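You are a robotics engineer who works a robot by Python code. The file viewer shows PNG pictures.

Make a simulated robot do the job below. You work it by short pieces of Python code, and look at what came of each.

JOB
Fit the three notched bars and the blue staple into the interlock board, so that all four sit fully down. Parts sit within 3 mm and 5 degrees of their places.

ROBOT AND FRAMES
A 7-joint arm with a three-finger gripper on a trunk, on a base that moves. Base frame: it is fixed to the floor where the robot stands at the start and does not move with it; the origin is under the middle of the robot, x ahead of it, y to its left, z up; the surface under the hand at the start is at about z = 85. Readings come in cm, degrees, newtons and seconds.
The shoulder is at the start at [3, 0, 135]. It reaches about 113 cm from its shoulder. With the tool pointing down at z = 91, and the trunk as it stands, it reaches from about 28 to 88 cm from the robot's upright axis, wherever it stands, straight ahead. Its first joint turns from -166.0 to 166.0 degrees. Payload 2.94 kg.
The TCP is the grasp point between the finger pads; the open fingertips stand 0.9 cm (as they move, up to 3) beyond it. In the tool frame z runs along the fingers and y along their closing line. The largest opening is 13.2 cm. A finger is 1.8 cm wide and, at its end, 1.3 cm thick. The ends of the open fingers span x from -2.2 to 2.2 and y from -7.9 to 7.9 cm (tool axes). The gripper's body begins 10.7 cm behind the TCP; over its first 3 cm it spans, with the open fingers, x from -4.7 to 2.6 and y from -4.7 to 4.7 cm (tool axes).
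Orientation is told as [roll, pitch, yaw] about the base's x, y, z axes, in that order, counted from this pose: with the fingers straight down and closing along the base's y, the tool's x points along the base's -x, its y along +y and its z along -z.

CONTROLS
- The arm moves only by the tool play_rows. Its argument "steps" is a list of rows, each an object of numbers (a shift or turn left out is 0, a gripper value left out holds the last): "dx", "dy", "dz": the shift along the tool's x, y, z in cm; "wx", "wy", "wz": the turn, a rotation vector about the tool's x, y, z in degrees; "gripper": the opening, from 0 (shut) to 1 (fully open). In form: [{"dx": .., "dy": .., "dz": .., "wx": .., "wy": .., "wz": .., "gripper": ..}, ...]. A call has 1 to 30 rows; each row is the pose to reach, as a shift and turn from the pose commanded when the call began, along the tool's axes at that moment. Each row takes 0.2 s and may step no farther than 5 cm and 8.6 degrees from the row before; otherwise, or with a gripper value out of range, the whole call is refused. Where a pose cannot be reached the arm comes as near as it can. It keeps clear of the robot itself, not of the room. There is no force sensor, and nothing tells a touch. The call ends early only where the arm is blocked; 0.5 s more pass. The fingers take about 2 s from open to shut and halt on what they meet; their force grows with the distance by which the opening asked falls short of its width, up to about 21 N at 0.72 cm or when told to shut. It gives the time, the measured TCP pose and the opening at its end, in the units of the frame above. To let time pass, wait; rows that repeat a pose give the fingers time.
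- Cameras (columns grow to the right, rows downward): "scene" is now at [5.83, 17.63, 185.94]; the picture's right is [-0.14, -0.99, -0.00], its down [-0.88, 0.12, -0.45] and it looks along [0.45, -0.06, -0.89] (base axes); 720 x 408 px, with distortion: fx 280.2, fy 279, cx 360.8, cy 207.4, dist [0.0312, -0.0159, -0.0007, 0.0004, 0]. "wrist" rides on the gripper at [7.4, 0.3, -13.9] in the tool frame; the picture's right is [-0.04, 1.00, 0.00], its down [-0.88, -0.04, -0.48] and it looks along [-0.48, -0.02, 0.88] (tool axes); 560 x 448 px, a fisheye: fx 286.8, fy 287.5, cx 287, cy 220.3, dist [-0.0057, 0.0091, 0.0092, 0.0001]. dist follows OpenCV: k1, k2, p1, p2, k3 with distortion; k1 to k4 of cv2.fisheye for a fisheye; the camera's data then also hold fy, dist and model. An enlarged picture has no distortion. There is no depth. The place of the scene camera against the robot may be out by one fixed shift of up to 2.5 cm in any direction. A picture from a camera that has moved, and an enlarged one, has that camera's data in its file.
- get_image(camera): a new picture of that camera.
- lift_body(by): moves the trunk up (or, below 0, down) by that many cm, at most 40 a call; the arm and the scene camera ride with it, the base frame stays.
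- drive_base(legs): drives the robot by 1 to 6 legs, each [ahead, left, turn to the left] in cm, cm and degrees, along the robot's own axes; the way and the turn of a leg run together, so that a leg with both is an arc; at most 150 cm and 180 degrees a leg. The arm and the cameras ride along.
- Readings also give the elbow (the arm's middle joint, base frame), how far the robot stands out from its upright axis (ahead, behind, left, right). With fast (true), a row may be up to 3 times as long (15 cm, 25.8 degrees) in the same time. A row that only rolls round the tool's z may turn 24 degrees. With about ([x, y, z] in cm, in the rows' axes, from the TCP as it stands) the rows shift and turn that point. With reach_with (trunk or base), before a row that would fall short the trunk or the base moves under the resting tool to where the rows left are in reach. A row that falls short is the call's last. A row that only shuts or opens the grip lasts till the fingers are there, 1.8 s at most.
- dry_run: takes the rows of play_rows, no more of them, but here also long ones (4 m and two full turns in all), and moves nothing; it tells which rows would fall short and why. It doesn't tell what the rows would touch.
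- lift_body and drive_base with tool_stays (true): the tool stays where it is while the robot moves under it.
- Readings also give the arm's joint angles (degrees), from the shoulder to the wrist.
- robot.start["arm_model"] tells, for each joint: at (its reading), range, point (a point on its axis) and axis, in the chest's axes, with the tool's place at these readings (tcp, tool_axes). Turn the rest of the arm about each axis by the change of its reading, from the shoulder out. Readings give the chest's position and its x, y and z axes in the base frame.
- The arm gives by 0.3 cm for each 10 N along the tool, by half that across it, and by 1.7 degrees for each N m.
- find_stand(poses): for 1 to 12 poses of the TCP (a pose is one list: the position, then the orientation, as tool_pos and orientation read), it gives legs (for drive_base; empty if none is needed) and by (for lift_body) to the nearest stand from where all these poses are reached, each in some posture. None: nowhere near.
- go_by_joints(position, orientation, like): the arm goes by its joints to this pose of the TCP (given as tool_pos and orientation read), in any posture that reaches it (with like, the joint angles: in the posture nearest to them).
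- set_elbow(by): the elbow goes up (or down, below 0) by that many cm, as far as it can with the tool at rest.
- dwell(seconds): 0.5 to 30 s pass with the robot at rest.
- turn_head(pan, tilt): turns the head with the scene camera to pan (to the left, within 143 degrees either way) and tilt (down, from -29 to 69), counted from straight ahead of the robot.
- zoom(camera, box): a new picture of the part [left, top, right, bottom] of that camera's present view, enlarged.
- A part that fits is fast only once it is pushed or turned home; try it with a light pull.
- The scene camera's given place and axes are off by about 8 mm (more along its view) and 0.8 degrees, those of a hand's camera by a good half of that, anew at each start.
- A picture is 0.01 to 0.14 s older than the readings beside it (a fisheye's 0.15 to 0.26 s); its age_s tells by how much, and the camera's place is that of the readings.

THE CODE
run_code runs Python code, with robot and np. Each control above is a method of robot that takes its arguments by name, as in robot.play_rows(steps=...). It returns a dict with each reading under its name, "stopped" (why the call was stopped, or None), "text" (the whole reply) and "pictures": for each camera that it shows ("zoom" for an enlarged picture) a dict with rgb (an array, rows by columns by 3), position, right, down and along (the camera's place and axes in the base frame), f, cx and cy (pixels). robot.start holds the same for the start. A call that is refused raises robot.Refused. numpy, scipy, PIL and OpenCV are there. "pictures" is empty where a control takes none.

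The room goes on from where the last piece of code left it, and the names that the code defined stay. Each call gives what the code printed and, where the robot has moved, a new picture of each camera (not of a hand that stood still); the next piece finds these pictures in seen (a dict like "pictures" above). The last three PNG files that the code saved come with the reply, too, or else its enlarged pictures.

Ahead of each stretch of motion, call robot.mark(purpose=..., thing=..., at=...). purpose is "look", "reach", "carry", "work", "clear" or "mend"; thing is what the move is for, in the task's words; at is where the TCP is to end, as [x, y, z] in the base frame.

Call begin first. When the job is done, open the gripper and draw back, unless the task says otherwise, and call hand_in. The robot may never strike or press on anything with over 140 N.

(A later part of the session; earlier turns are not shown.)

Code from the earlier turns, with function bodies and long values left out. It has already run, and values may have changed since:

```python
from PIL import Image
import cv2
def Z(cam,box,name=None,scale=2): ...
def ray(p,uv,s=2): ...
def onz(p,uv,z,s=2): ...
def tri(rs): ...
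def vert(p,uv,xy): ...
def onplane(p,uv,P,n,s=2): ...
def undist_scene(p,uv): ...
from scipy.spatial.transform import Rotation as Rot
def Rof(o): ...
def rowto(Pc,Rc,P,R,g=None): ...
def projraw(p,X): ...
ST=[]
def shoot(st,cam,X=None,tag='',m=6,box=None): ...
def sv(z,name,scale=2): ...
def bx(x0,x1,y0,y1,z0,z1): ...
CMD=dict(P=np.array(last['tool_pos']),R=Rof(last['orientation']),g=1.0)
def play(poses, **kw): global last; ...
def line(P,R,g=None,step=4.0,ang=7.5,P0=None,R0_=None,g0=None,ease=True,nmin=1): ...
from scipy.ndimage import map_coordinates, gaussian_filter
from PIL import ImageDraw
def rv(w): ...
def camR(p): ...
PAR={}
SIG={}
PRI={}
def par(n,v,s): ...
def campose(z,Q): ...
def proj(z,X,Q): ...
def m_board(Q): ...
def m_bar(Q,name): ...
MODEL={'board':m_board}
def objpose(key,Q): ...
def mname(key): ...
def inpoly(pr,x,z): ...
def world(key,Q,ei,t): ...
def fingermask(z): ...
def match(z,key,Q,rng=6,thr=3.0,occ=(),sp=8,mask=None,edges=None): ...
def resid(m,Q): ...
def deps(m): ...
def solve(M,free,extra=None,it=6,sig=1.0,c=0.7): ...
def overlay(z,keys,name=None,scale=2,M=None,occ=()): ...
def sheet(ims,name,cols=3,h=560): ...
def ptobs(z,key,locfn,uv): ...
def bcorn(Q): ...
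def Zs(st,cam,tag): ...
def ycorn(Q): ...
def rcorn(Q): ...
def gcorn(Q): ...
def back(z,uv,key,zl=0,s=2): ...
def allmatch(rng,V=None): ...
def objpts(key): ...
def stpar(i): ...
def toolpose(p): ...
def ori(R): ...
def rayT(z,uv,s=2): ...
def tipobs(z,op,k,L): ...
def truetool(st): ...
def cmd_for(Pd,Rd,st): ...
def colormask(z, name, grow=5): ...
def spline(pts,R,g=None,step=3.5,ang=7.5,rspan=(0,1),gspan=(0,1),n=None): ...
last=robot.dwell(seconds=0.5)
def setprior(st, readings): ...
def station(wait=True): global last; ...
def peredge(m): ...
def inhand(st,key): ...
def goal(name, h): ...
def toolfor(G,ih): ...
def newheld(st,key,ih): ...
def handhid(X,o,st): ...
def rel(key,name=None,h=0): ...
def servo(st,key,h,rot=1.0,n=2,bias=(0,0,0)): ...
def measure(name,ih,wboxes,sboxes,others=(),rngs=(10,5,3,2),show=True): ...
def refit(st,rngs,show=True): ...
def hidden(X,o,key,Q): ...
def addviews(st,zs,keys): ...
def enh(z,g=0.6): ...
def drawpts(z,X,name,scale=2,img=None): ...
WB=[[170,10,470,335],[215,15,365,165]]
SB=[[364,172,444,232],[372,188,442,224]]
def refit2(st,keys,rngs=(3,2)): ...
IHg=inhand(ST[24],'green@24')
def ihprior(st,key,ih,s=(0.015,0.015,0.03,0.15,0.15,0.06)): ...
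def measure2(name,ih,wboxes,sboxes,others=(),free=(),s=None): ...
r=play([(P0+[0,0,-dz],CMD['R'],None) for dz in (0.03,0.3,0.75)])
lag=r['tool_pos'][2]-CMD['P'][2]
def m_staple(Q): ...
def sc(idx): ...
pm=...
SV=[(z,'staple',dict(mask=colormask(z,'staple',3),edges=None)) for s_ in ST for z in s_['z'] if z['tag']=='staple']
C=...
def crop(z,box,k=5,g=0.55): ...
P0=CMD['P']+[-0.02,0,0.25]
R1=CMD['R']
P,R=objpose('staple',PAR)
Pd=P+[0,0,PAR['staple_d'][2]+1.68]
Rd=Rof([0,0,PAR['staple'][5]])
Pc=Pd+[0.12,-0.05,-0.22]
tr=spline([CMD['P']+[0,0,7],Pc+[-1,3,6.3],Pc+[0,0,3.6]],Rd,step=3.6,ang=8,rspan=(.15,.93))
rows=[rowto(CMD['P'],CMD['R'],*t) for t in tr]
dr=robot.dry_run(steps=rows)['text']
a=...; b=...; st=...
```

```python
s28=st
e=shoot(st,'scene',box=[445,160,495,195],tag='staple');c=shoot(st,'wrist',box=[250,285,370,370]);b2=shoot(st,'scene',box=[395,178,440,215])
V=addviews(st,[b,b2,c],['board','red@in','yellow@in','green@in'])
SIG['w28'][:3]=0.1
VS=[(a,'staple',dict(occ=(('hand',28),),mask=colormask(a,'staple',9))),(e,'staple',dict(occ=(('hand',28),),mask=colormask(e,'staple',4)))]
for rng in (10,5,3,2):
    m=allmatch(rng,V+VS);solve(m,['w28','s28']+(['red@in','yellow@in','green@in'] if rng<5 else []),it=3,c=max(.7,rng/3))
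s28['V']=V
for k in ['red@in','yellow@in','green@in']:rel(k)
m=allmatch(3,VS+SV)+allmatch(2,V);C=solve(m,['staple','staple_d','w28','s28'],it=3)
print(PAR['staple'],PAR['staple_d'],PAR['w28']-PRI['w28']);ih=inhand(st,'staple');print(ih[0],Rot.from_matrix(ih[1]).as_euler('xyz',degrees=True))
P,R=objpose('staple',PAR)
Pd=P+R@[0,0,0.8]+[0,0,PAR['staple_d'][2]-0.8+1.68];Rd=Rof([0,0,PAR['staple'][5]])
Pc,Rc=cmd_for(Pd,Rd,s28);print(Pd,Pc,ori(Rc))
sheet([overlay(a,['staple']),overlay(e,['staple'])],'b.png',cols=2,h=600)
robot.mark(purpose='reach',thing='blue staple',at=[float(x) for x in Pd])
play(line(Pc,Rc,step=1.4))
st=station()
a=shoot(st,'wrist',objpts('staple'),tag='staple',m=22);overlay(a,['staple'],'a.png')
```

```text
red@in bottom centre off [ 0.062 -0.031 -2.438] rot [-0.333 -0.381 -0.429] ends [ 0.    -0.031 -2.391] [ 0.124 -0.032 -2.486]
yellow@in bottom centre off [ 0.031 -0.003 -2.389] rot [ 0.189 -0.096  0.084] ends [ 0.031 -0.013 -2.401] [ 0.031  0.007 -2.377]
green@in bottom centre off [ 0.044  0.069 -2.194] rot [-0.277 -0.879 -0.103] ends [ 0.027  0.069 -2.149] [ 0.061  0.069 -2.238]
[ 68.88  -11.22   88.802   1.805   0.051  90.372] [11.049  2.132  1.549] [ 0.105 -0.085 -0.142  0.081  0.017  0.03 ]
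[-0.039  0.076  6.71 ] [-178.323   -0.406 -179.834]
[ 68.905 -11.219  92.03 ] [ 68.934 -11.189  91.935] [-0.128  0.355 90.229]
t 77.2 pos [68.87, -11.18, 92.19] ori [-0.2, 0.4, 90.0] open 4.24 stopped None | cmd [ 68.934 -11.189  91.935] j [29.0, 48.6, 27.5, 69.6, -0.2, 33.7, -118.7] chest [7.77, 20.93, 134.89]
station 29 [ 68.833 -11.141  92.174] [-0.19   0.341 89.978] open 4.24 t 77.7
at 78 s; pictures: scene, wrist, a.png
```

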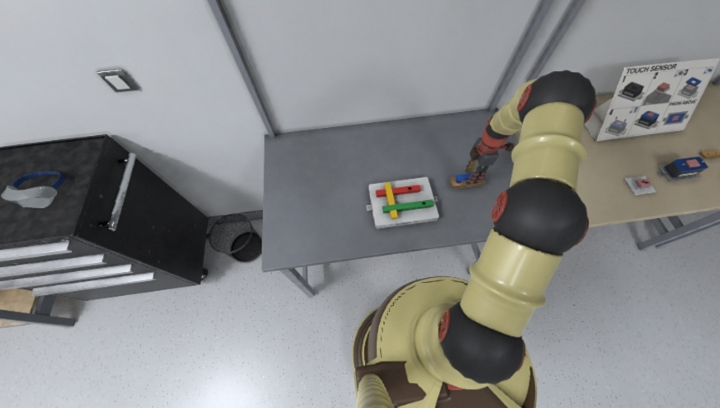

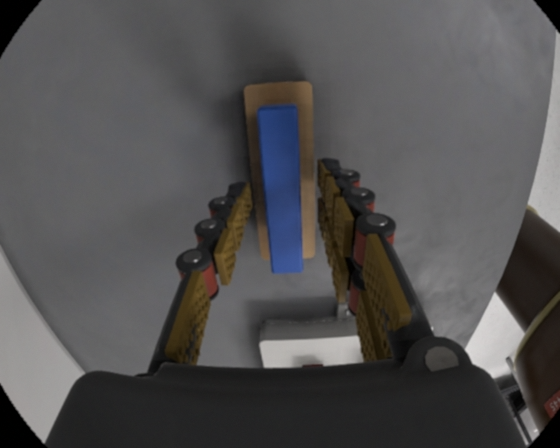

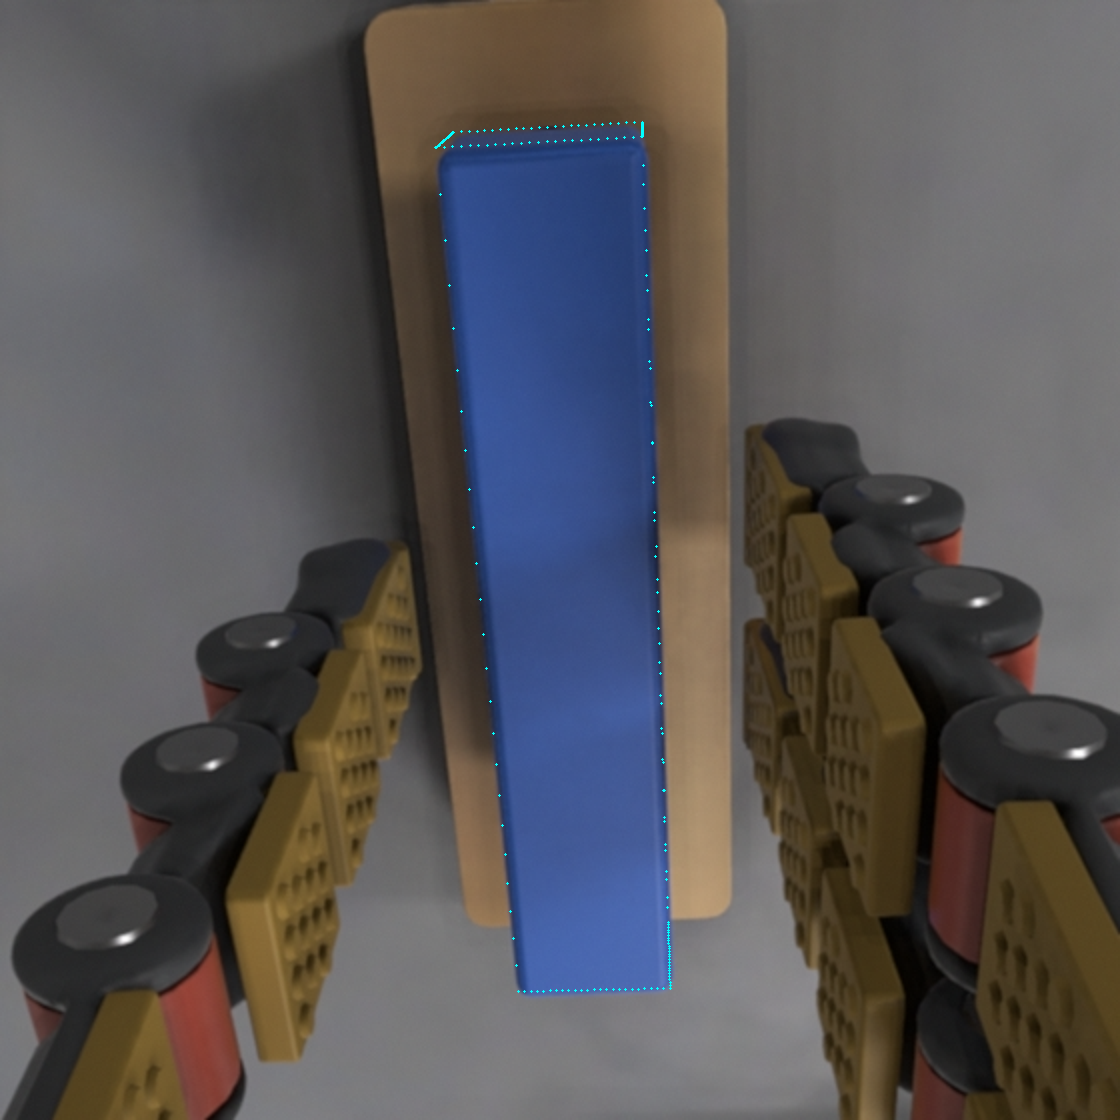

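```python
s29=st
robot.mark(purpose='reach',thing='blue staple',at=[float(x) for x in Pd])
P0=CMD['P']+[0,0,-0.13];R1=rv([0.08,-0.15,0.15])@CMD['R']
play([(P0,R1,0.27),(P0,R1,0.0)])
s30=station()
a=shoot(s30,'wrist',objpts('staple'),m=22);e=shoot(s30,'scene',box=[445,160,495,195])
par('staple@c',PAR['staple'],[.3,.3,.02,2,.3,2])
V=[(a,'staple@c',dict(occ=(('hand',30),),mask=colormask(a,'staple',9))),(e,'staple@c',dict(occ=(('hand',30),),mask=colormask(e,'staple',4)))]
for rng in (8,4,3):
    m=allmatch(rng,V);solve(m,['w30','staple@c'],it=3,c=max(.7,rng/3))
IH=inhand(s30,'staple@c');print(IH[0],Rot.from_matrix(IH[1]).as_euler('xyz',degrees=True),PAR['staple@c'],PAR['w30']-PRI['w30'])
overlay(a,['staple@c'],'a.png');overlay(e,['staple@c'],'b.png')
```

```text
t 79.8 pos [68.65, -11.04, 92.16] ori [-0.3, 0.1, 90.4] open 2.18 stopped None | cmd [ 68.934 -11.189  91.805] j [29.0, 48.5, 27.6, 69.7, 0.1, 33.6, -119.3] chest [7.79, 20.93, 134.89]
station 30 [ 68.681 -11.018  92.109] [-0.249  0.103 90.375] open 2.18 t 80.3
[ 0.175 -0.073  3.165] [-179.884    1.246  179.028] [ 68.825 -11.208  88.817  -0.154  -1.027  91.255] [ 0.035  0.025 -0.114 -0.111 -0.025 -0.097]
at 80 s; pictures: scene, wrist, a.png, b.png
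```

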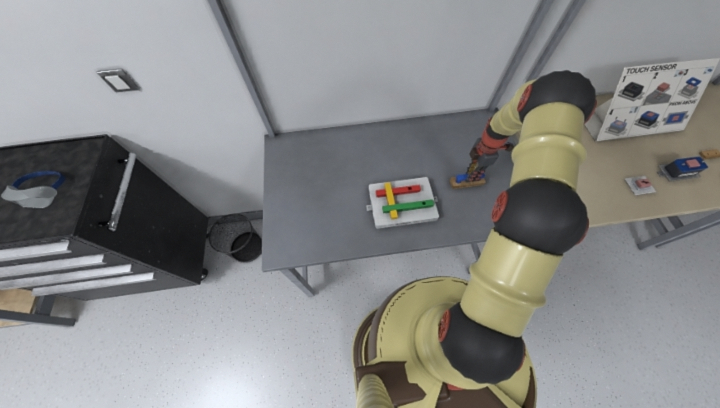

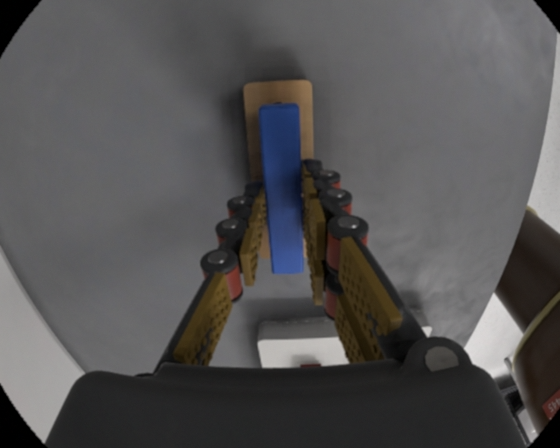

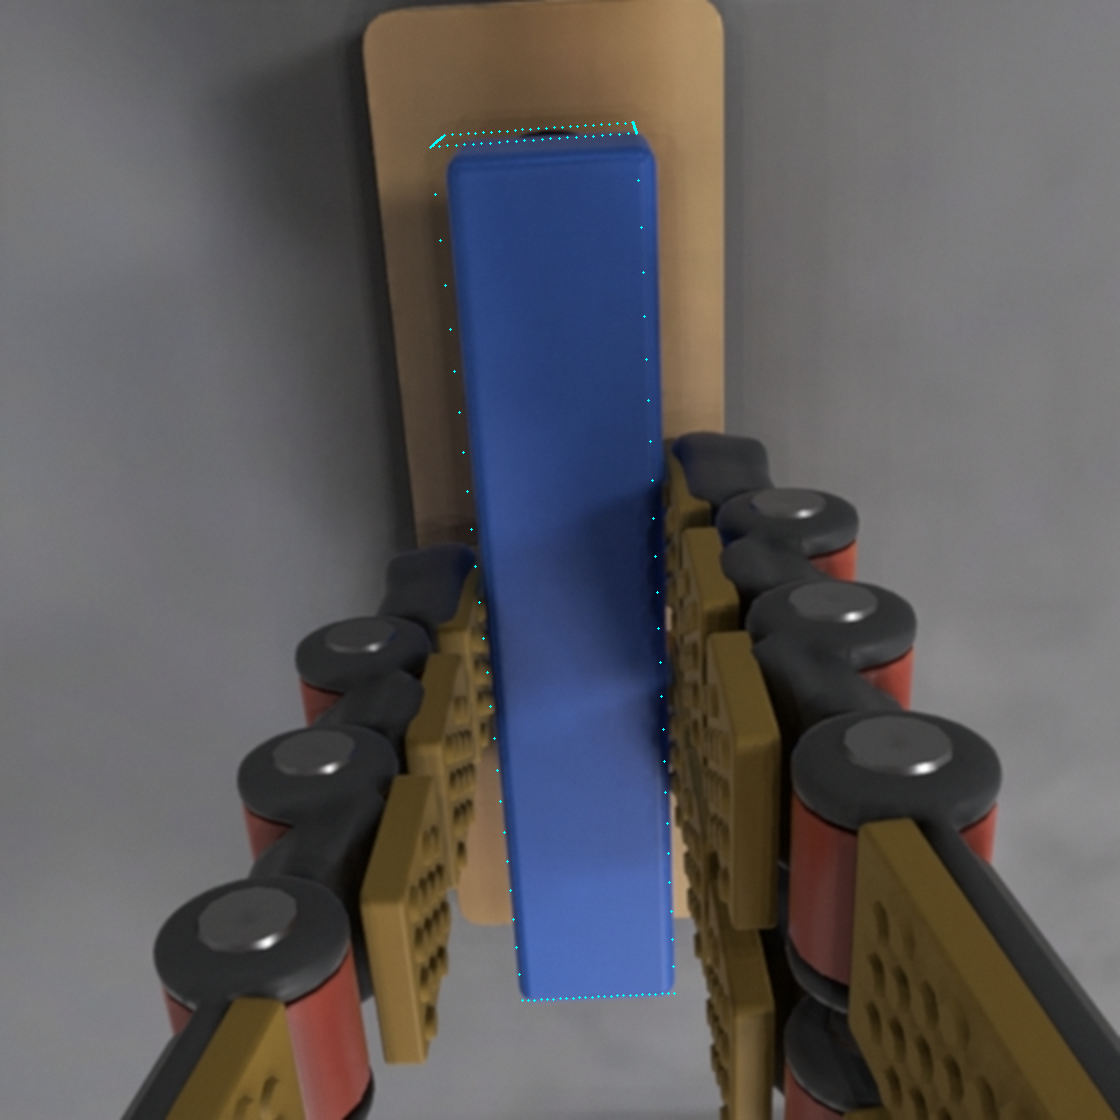

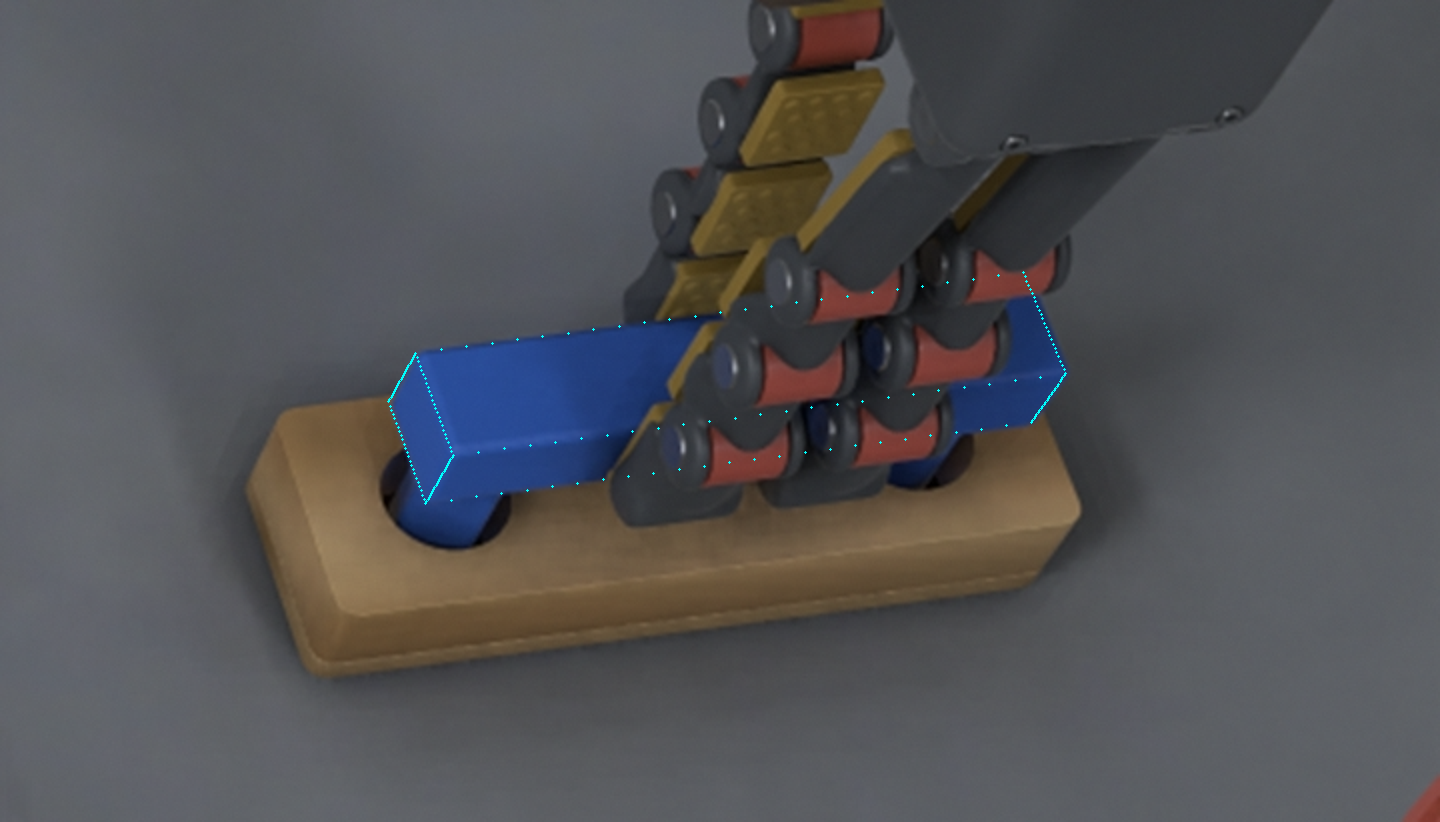

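```python
Pb,Rb=objpose('board',PAR)
for k,nm in (('red@in','red'),('yellow@in','yellow'),('green@in','green')):
    G=goal(nm,-2.36);v=np.r_[G[0],Rot.from_matrix(G[1]).as_euler('xyz',degrees=True)]
    par(k,v,[.06,.06,.02,.05,.03,.3])
for rng in (3,2):
    m=allmatch(rng,s28['V']);solve(m,['s28','w28','red@in','yellow@in','green@in'],it=3)
for k in ['red@in','yellow@in','green@in']:rel(k)
def holes():
    out=[]
    for k,nm in(('red@in','red'),('green@in','green')):
        P,R=objpose(k,PAR);out.append(P+R@[PAR[nm+'_d'][3],0,PAR['bar_d'][1]])
    return out
_goal=goal
def goal(name,h):
    if name!='staple':return _goal(name,h)
    a,b=holes();d=a-b;return (a+b)/2+[0,0,h],rv([0,0,np.degrees(np.arctan2(d[1],d[0]))])
print(holes(),np.linalg.norm(holes()[0]-holes()[1]),goal('staple',0))
IH=(np.array([0.15,0,3.2]),rv([0,180,0]))
Pd,Rd=toolfor(goal('staple',4.8),IH);print(Pd,ori(Rd))
Pc=Pd+[0.12,-0.05,-0.25]
tr=spline([CMD['P']+[0,0,2.0],CMD['P']+[0,0,8.3],Pc+[0.7,-2.5,2.2],Pc],Rd,step=2.8,ang=7.5,rspan=(.25,.95))
for t in tr:print(t[0],ori(t[1])[2].round(1))
robot.mark(purpose='carry',thing='blue staple',at=[float(x) for x in toolfor(goal('staple',0),IH)[0]])
play(tr)
st=station();s31=st;key='staple@%d'%st['i'];newheld(st,key,IH)
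a=shoot(st,'wrist',box=[120,20,440,330]);a2=shoot(st,'wrist',box=[205,90,365,285]);b=shoot(st,'scene',box=[364,168,444,232]);b2=shoot(st,'scene',box=[405,175,445,213])
ks=['board','red@in','yellow@in','green@in',key]
overlay(a,ks,'a.png');sv(b2,'b.png');sv(a2,'c.png')
```

```text
red@in bottom centre off [ 0.    -0.005 -2.38 ] rot [ 0.006 -0.008 -0.234] ends [-0.033 -0.005 -2.381] [ 0.034 -0.005 -2.379]
yellow@in bottom centre off [ 0.008 -0.013 -2.359] rot [ 0.002 -0.002  0.06 ] ends [ 0.008 -0.021 -2.359] [ 0.008 -0.006 -2.359]
green@in bottom centre off [ 0.055  0.029 -2.351] rot [-0.003 -0.014  0.032] ends [ 0.061  0.029 -2.351] [ 0.05   0.029 -2.352]
[array([66.73 , 14.245, 89.739]), array([59.336, 10.249, 89.776])] 8.404779328249381 (array([63.033, 12.247, 89.757]), array([[ 0.88 , -0.475,  0.   ],
       [ 0.475,  0.88 ,  0.   ],
       [ 0.   ,  0.   ,  1.   ]]))
[63.165 12.318 97.757] [ 0.     0.    28.391]
[ 68.934 -11.189  93.097] 90.4
[ 68.934 -11.189  95.682] 90.4
[ 68.824 -10.725  98.14 ] 90.4
[68.3   -8.505 99.286] 86.7
[67.716 -6.029 99.727] 79.3
[67.123 -3.519 99.895] 71.9
[66.529 -1.004 99.912] 64.6
[65.934  1.511 99.851] 57.2
[65.338  4.025 99.746] 49.8
[64.739  6.533 99.574] 42.4
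[64.137  9.028 99.266] 35.0
[63.551 11.319 98.343] 28.4
[63.285 12.268 97.507] 28.4
t 83.9 pos [63.18, 12.34, 97.61] ori [0.1, 0.0, 28.3] open 2.18 stopped None | cmd [63.285 12.268 97.507] j [9.6, 28.1, 36.1, 91.5, 0.3, 24.1, -38.1] chest [7.68, 21.15, 134.96]
station 31 [63.15  12.365 97.661] [ 0.101 -0.038 28.303] open 2.18 t 84.4
at 84 s; pictures: scene, wrist, a.png, b.png, c.png
```

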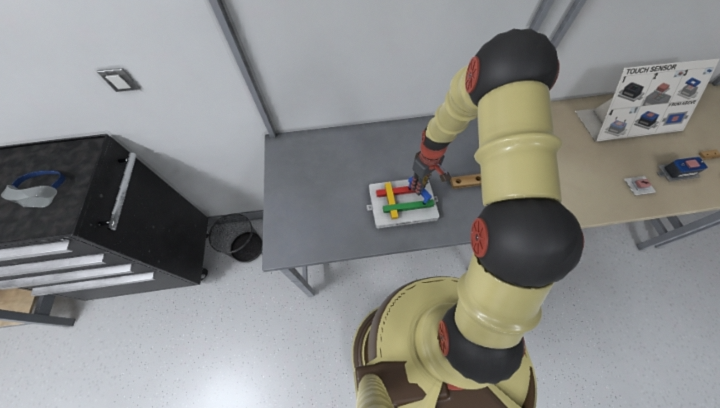

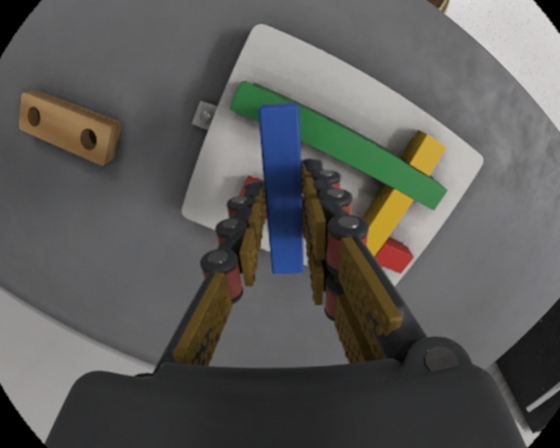

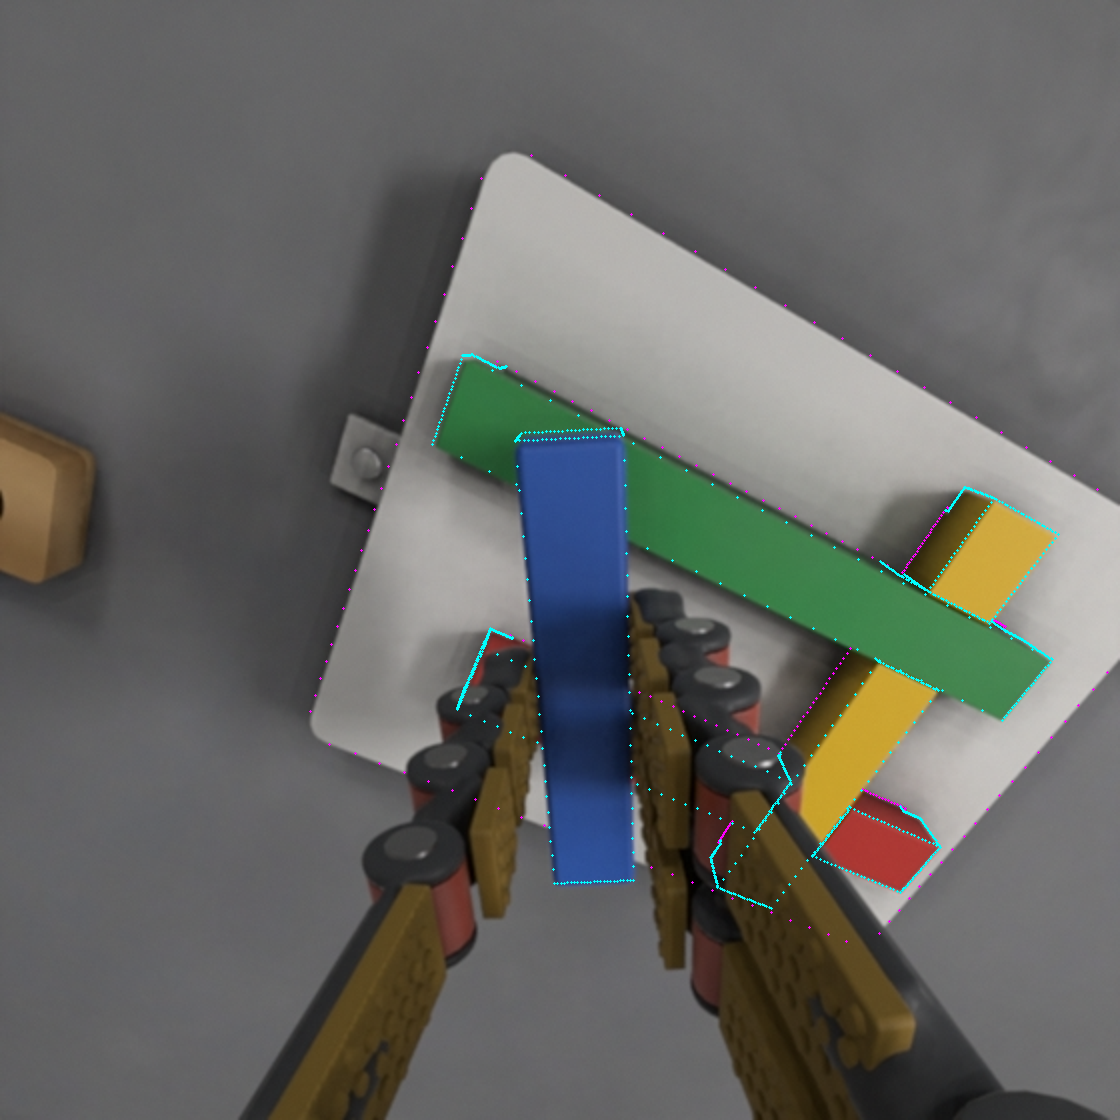

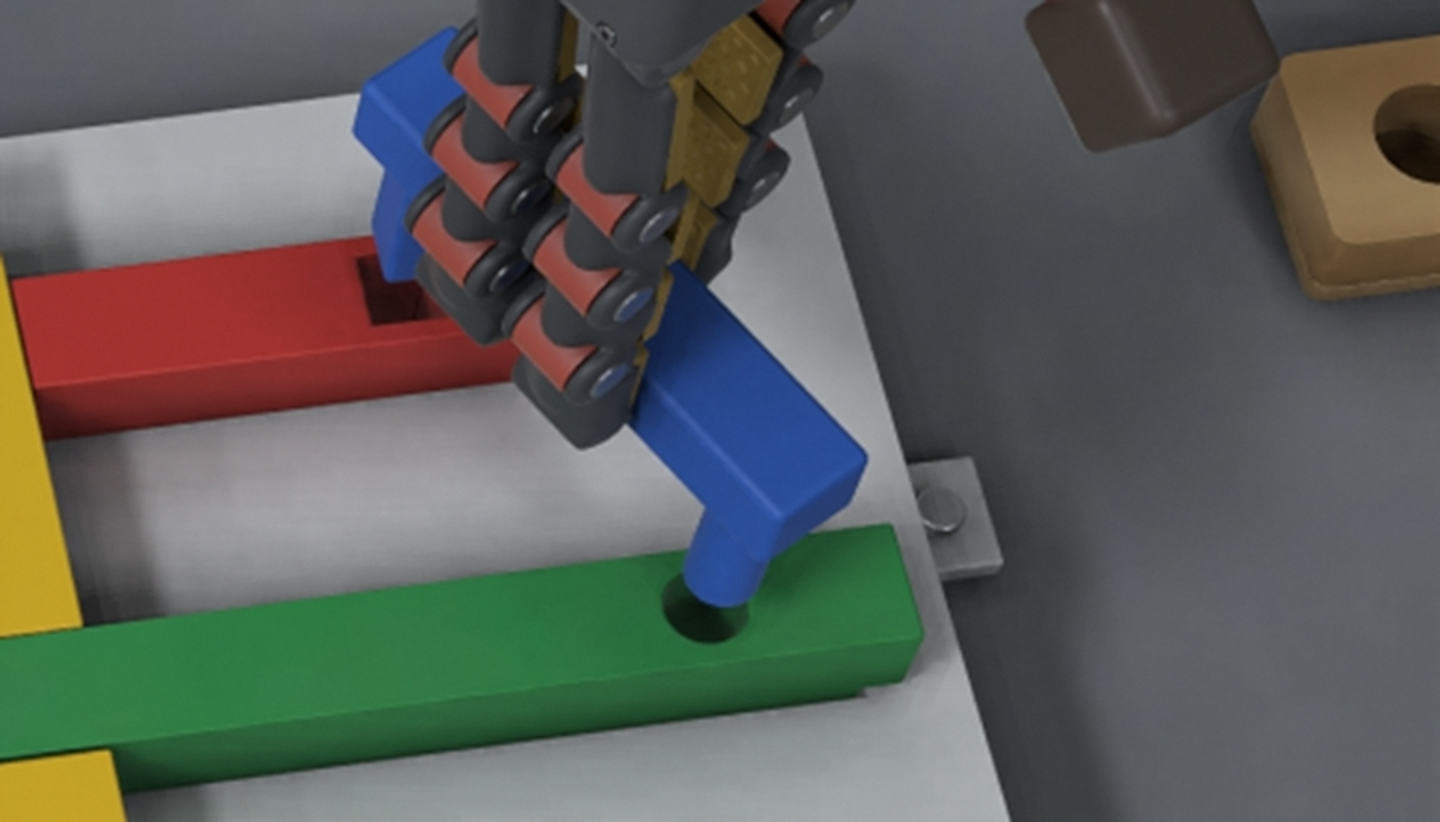

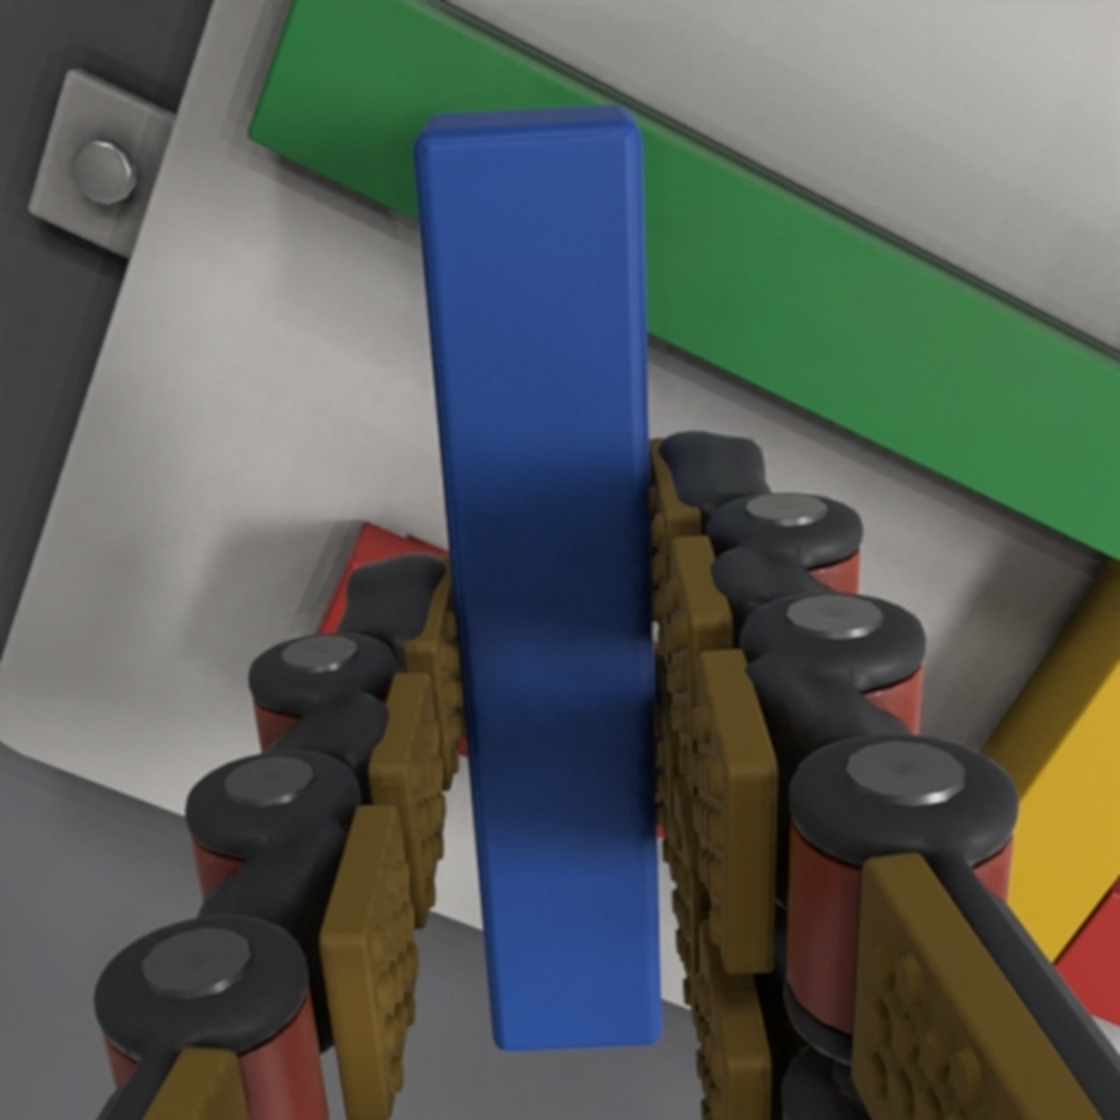

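```python
par('stap_g',[11.1,2.17,1.6,0.12,8.495,3.4,1.38,1.38],[.15,.05,.1,.05,.03,.5,.08,.08]) # L,w,h,bevel,D,leg length,round dia,square side
SQ=-28.1
def sd_box(p,b,r):
    q=np.abs(p)-(np.array(b)-r);return np.linalg.norm(np.maximum(q,0),axis=-1)+np.minimum(q.max(-1),0)-r
def parts(g):
    L,w,h,r,D,ll,dr,ds=g;Rz=rv([0,0,SQ]);rl=0.04
    def cyl(p):
        p=p-[-D/2,0,-ll/2+.2];q=np.stack([np.hypot(p[...,0],p[...,1])-dr/2+rl,np.abs(p[...,2])-ll/2-.2+rl],-1)
        return np.linalg.norm(np.maximum(q,0),axis=-1)+np.minimum(q.max(-1),0)-rl
    return [lambda p:sd_box(p-[0,0,h/2],[L/2,w/2,h/2],r),cyl,lambda p:sd_box((p-[D/2,0,-ll/2+.2])@Rz,[ds/2,ds/2,ll/2+.2],0.06)]
def raysd(z,uv,key,Q):
    o,Rc=campose(z,Q);P,R=objpose(key,Q)
    d=np.c_[(uv[:,0]-z['cx'])/z['f'],(uv[:,1]-z['cy'])/z['f'],np.ones(len(uv))];d/=np.linalg.norm(d,axis=1)[:,None]
    d=d@Rc.T@R;ol=(o-P)@R;t0=-(d@ol);S=[];T=[]
    for f in parts(Q['stap_g']):
        lo=t0-8;hi=t0+8
        for _ in range(34):
            a=hi-(hi-lo)*.618034;b=lo+(hi-lo)*.618034;k=f(ol+d*a[:,None])<f(ol+d*b[:,None])
            hi=np.where(k,b,hi);lo=np.where(k,lo,a)
        t=(lo+hi)/2;S.append(f(ol+d*t[:,None]));T.append(t)
    S=np.array(S);T=np.array(T);j=S.argmin(0);ar=np.arange(len(uv));t=T[j,ar]
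    return S[j,ar]/t*z['f'],(ol+d*t[:,None])@R.T+P,j
def bluecontour(z,sp=5):
    im=gaussian_filter(z['rgb'].astype(np.float32),(.8,.8,0));sc=im[...,2]-np.maximum(im[...,0],im[...,1]*.95)
    m=cv2.morphologyEx((sc>24).astype(np.uint8),cv2.MORPH_OPEN,np.ones((3,3),np.uint8))
    cs,_=cv2.findContours(m,cv2.RETR_EXTERNAL,cv2.CHAIN_APPROX_NONE);U=[];N=[]
    for c in cs:
        if cv2.contourArea(c)<300:continue
        c=c[:,0].astype(float);cs_=gaussian_filter(c,(2.5,0),mode='wrap');t=np.roll(cs_,-2,0)-np.roll(cs_,2,0);t/=np.linalg.norm(t,axis=1)[:,None]+1e-9
        U.append(c[::sp]);N.append(np.c_[-t[:,1],t[:,0]][::sp])
    U=np.vstack(U);N=np.vstack(N);H,W=sc.shape;k=(U[:,0]>6)&(U[:,0]<W-7)&(U[:,1]>6)&(U[:,1]<H-7);U=U[k];N=N[k]
    s=np.arange(-3.5,3.51,.25);pts=U[:,None]+N[:,None]*s[None,:,None]
    pr=np.stack([map_coordinates(im[...,c],[pts[...,1],pts[...,0]],order=1) for c in range(3)],-1)
    g=gaussian_filter(np.linalg.norm(pr[:,4:]-pr[:,:-4],axis=-1),(0,1.5));j=g.argmax(1);k=(j>0)&(j<g.shape[1]-1)
    j=np.clip(j,1,g.shape[1]-2);ar=np.arange(len(j));den=g[ar,j-1]-2*g[ar,j]+g[ar,j+1]
    off=s[2:-2][j]+.125*(g[ar,j-1]-g[ar,j+1])/np.minimum(den,-1e-6)
    return (U+N*off[:,None])[k]
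def silobs(z,key,tol,minz=None):
    if 'bc' not in z:z['bc']=bluecontour(z)
    uv=z['bc'];r,X,j=raysd(z,uv,key,PAR);o,_=campose(z,PAR)
    k=(abs(r)<tol)&~handhid(X,o,ST[z['st']])
    if minz is not None:k&=X[:,2]>minz
    uv=uv[k];c='w' if z['cam']=='wrist' else 's'
    return dict(fn=lambda Q:raysd(z,uv,key,Q)[0],deps={c+'m',c+'%d'%z['st'],key,'stap_g'},uv=uv,z=z,j=j[k])
def silshow(z,key,ob=None,scale=2):
    H,W=z['rgb'].shape[:2];im=Image.fromarray(z['rgb']).resize((W*scale,H*scale),Image.BICUBIC);d=ImageDraw.Draw(im)
    uv=z['bc'];r,X,j=raysd(z,uv,key,PAR);gx=raysd(z,uv+[.2,0],key,PAR)[0]-r;gy=raysd(z,uv+[0,.2],key,PAR)[0]-r;G=np.c_[gx,gy]/.2
    m=uv-G*(r/((G**2).sum(1)+1e-6))[:,None]
    for (u,v),rr in zip((m+.5)*scale-.5,r):
        if abs(rr)<12:d.ellipse([u-1.5,v-1.5,u+1.5,v+1.5],fill=(255,255,0))
    return im
def legs(key):
    P,R=objpose(key,PAR);g=PAR['stap_g'];hs=holes();Pb,Rb=objpose('board',PAR)
    t=[Rb.T@(P+R@[s*g[4]/2,0,-g[5]]-h) for s,h in zip((1,-1),hs)];G=goal('staple',0)
    print(key,'square tip',t[0],'round tip',t[1],'mean',(t[0]+t[1])/2,'rot(own axes)',Rot.from_matrix(G[1].T@R).as_rotvec(degrees=True),'underside',(P-G[0])[2]);return t
bars=['board','red@in','yellow@in','green@in']
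def stviews(st,zs,key): return [(z,k,dict(occ=tuple(x for x in bars if x!=k)+(key,('hand',st['i'])),mask=cv2.dilate((~colormask(z,'staple',3)).astype(np.uint8),np.ones((3,3),np.uint8))>0)) for z in zs for k in bars]
b3=shoot(st,'scene',box=[416,190,440,210]);b4=shoot(st,'scene',box=[402,176,426,196])
zs=[a,a2,b,b2];V=stviews(st,zs,key);SIG['w31'][:3]=0.1;SIG[key][:]=[.3,.3,.3,.5,1,1]
for rng in (8,4,2):
    m=allmatch(rng,V);solve(m,['w31','s31'],it=3,c=max(.7,rng/3))
for tol in (10,5,2.5,2):
    so=[silobs(z,key,tol) for z in (a2,b2)];C=solve(so+m,[key,'stap_g','w31','s31'],it=3,c=max(.7,tol/3))
print(PAR['stap_g'],C['stap_g'],C[key],[(len(o['uv']),np.bincount(o['j']),np.median(abs(o['fn'](PAR)))) for o in so])
legs(key);ih=inhand(st,key);print(ih[0],Rot.from_matrix(ih[1]).as_euler('xyz',degrees=True))
silshow(a2,key).save('a.png');silshow(b2,key).save('b.png');sheet([Image.fromarray(b3['rgb']),Image.fromarray(b4['rgb'])],'c.png',cols=2,h=550)
```

```text
[11.054  2.181  1.753  0.167  8.501  3.335  1.387  1.348] [0.025 0.006 0.037 0.023 0.024 0.061 0.023 0.036] [0.015 0.01  0.036 0.327 0.216 0.047] [(159, array([159]), np.float64(0.12893067381333642)), (70, array([45, 18,  7]), np.float64(0.12574750903249995))]
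staple@31 square tip [ 0.023 -0.001  1.406] round tip [-0.071 -0.029  1.361] mean [-0.024 -0.015  1.383] rot(own axes) [-0.188 -0.06  -0.133] underside 4.718557633383426
[ 0.117 -0.014  3.258] [ 179.673   -0.068 -179.979]
at 84 s; pictures: a.png, b.png, c.png
```

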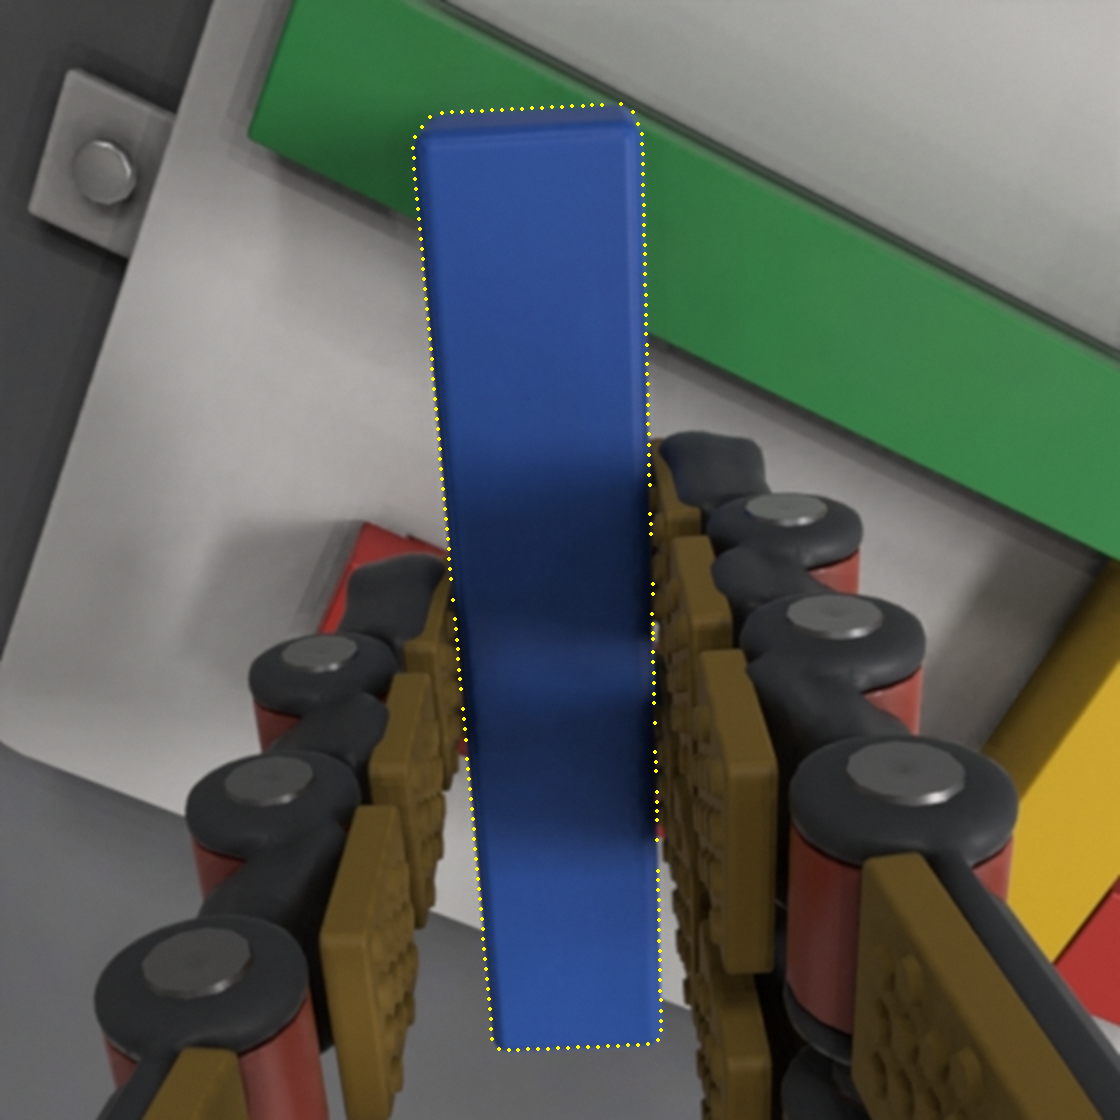

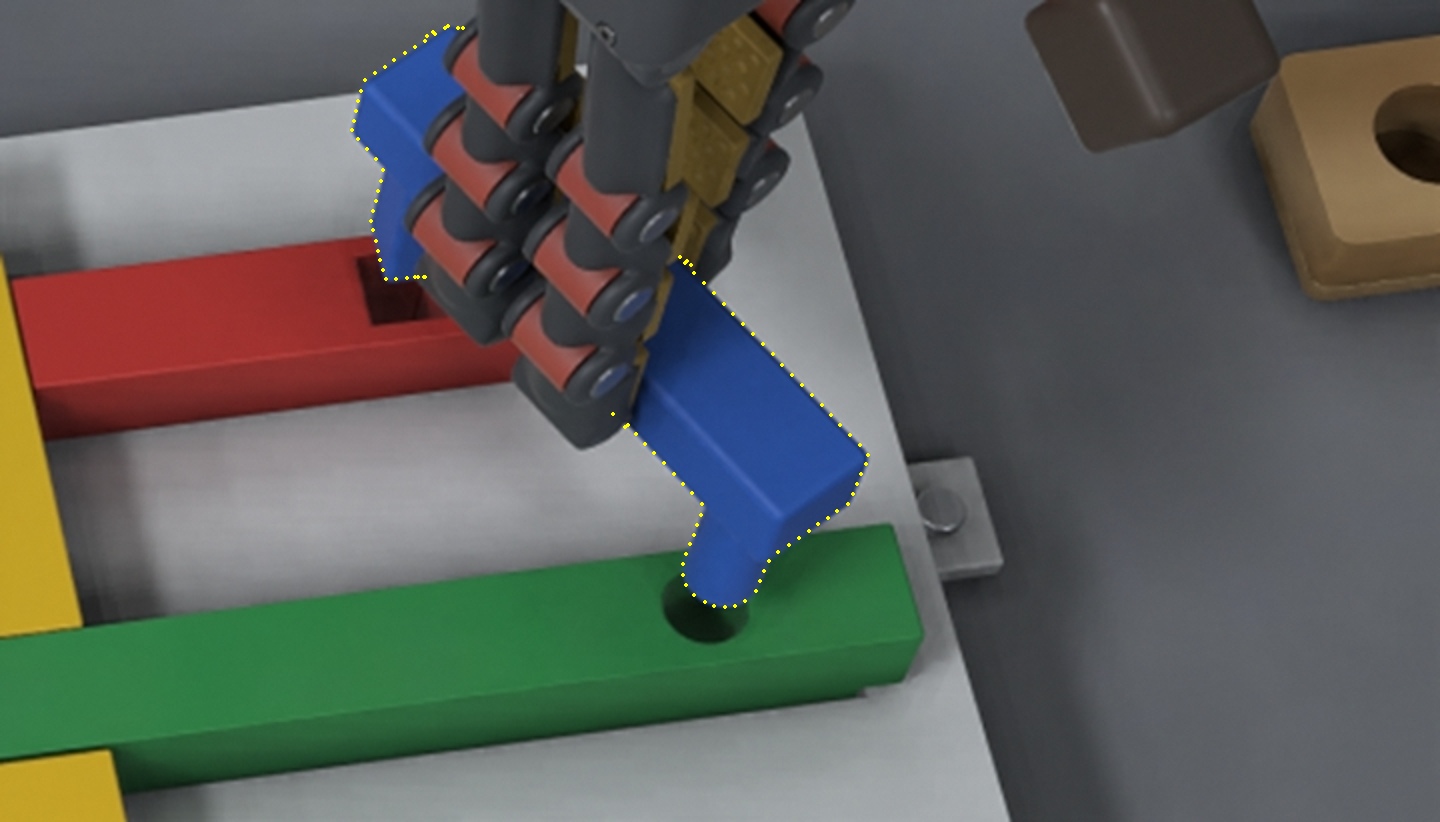

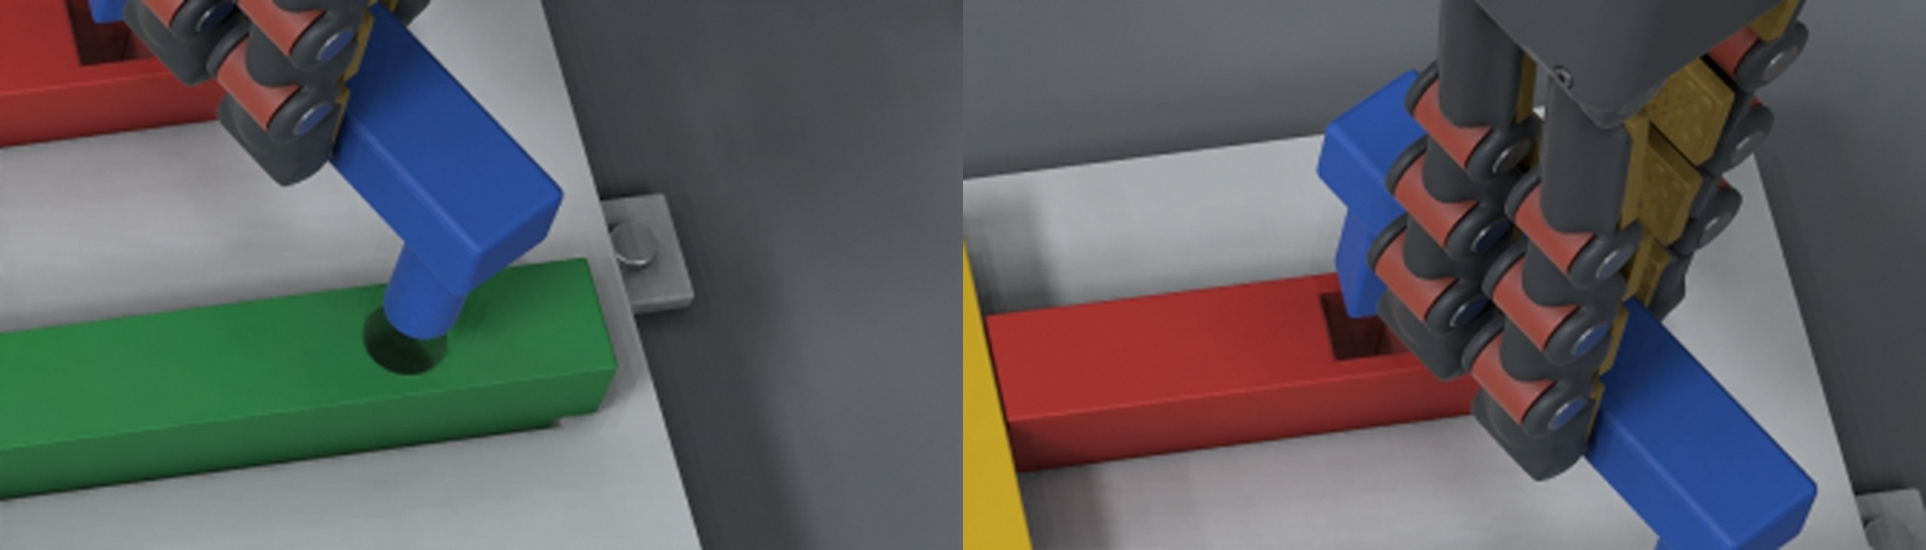

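```python
V31=stviews(st,[a,a2,b,b2,b3,b4],key)
V28=[v for v in s28['V'] if v[0]['cam']=='scene']
for rng in (3,2):
    m=allmatch(rng,V31+V28);so=[silobs(z,key,2) for z in (a2,b2,b3,b4)]
    C=solve(so+m,[key,'stap_g','w31','s31','s28','red@in','yellow@in','green@in'],it=3)
for k in ['red@in','yellow@in','green@in']:rel(k)
print(PAR['stap_g'],PAR['red_d'],PAR['green_d'],np.linalg.norm((holes()[0]-holes()[1])[:2]))
legs(key);IHs=inhand(st,key);print(IHs[0],Rot.from_matrix(IHs[1]).as_euler('xyz',degrees=True))
P,R=truetool(st);print('true-cmd',P-st['cP'],ori(R)-ori(st['cR']))
sheet([overlay(b3,bars+[key]),overlay(b4,bars+[key])],'a.png',cols=1,h=700)
for x in m:
    if x['z']['st']==31 and x['z']['cam']=='scene' and x['key'] in('red@in','green@in'):
        r=resid(x,PAR);k=x['ei']>=36;print(x['key'],x['z']['f'],len(r),np.median(abs(r)).round(2),'hole',np.round(r[k],1))
```

```text
red@in bottom centre off [-0.009  0.003 -2.361] rot [ 0.    -0.019 -0.229] ends [-0.042  0.003 -2.361] [ 0.024  0.003 -2.361]
yellow@in bottom centre off [ 0.014 -0.006 -2.362] rot [-0.001 -0.002  0.086] ends [ 0.014 -0.017 -2.362] [ 0.014  0.005 -2.362]
green@in bottom centre off [ 0.056  0.028 -2.343] rot [-0.004 -0.039  0.017] ends [ 0.059  0.028 -2.343] [ 0.053  0.028 -2.344]
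[11.063  2.183  1.766  0.176  8.497  3.31   1.39   1.355] [16.437  2.488  5.01  -4.742  1.52 ] [18.403  4.967  7.501 -6.232  1.524] 8.402484365439225
staple@31 square tip [ 0.032 -0.008  1.389] round tip [-0.066 -0.026  1.356] mean [-0.017 -0.017  1.373] rot(own axes) [-0.155 -0.054 -0.207] underside 4.6823750606824746
[ 0.112 -0.014  3.277] [ 179.699   -0.098 -179.984]
true-cmd [-0.193  0.025  0.224] [ 0.146 -0.152 -0.114]
red@in 1793.5 63 0.25 hole [-0.3  0. ]
green@in 1793.5 101 0.38 hole [-0.1  0.2  0.3  0.4  0.4 -0.2]
red@in 3020.1 54 0.09 hole [-0.   0.   0.1]
green@in 3020.1 82 0.3 hole [-0.3 -0.1 -0.  -0.1 -0.2 -1.1 -0.4 -1. ]
red@in 4388.5 10 0.29 hole [-0.   0.1  0. ]
green@in 4388.5 66 0.39 hole [-0.6 -0.6 -0.6 -0.8 -0.5 -2.  -0.2 -1.3]
red@in 4388.5 62 0.23 hole [-0.  -0.2 -0.2  0.1  0.4  0.1]
at 84 s; pictures: a.png
```

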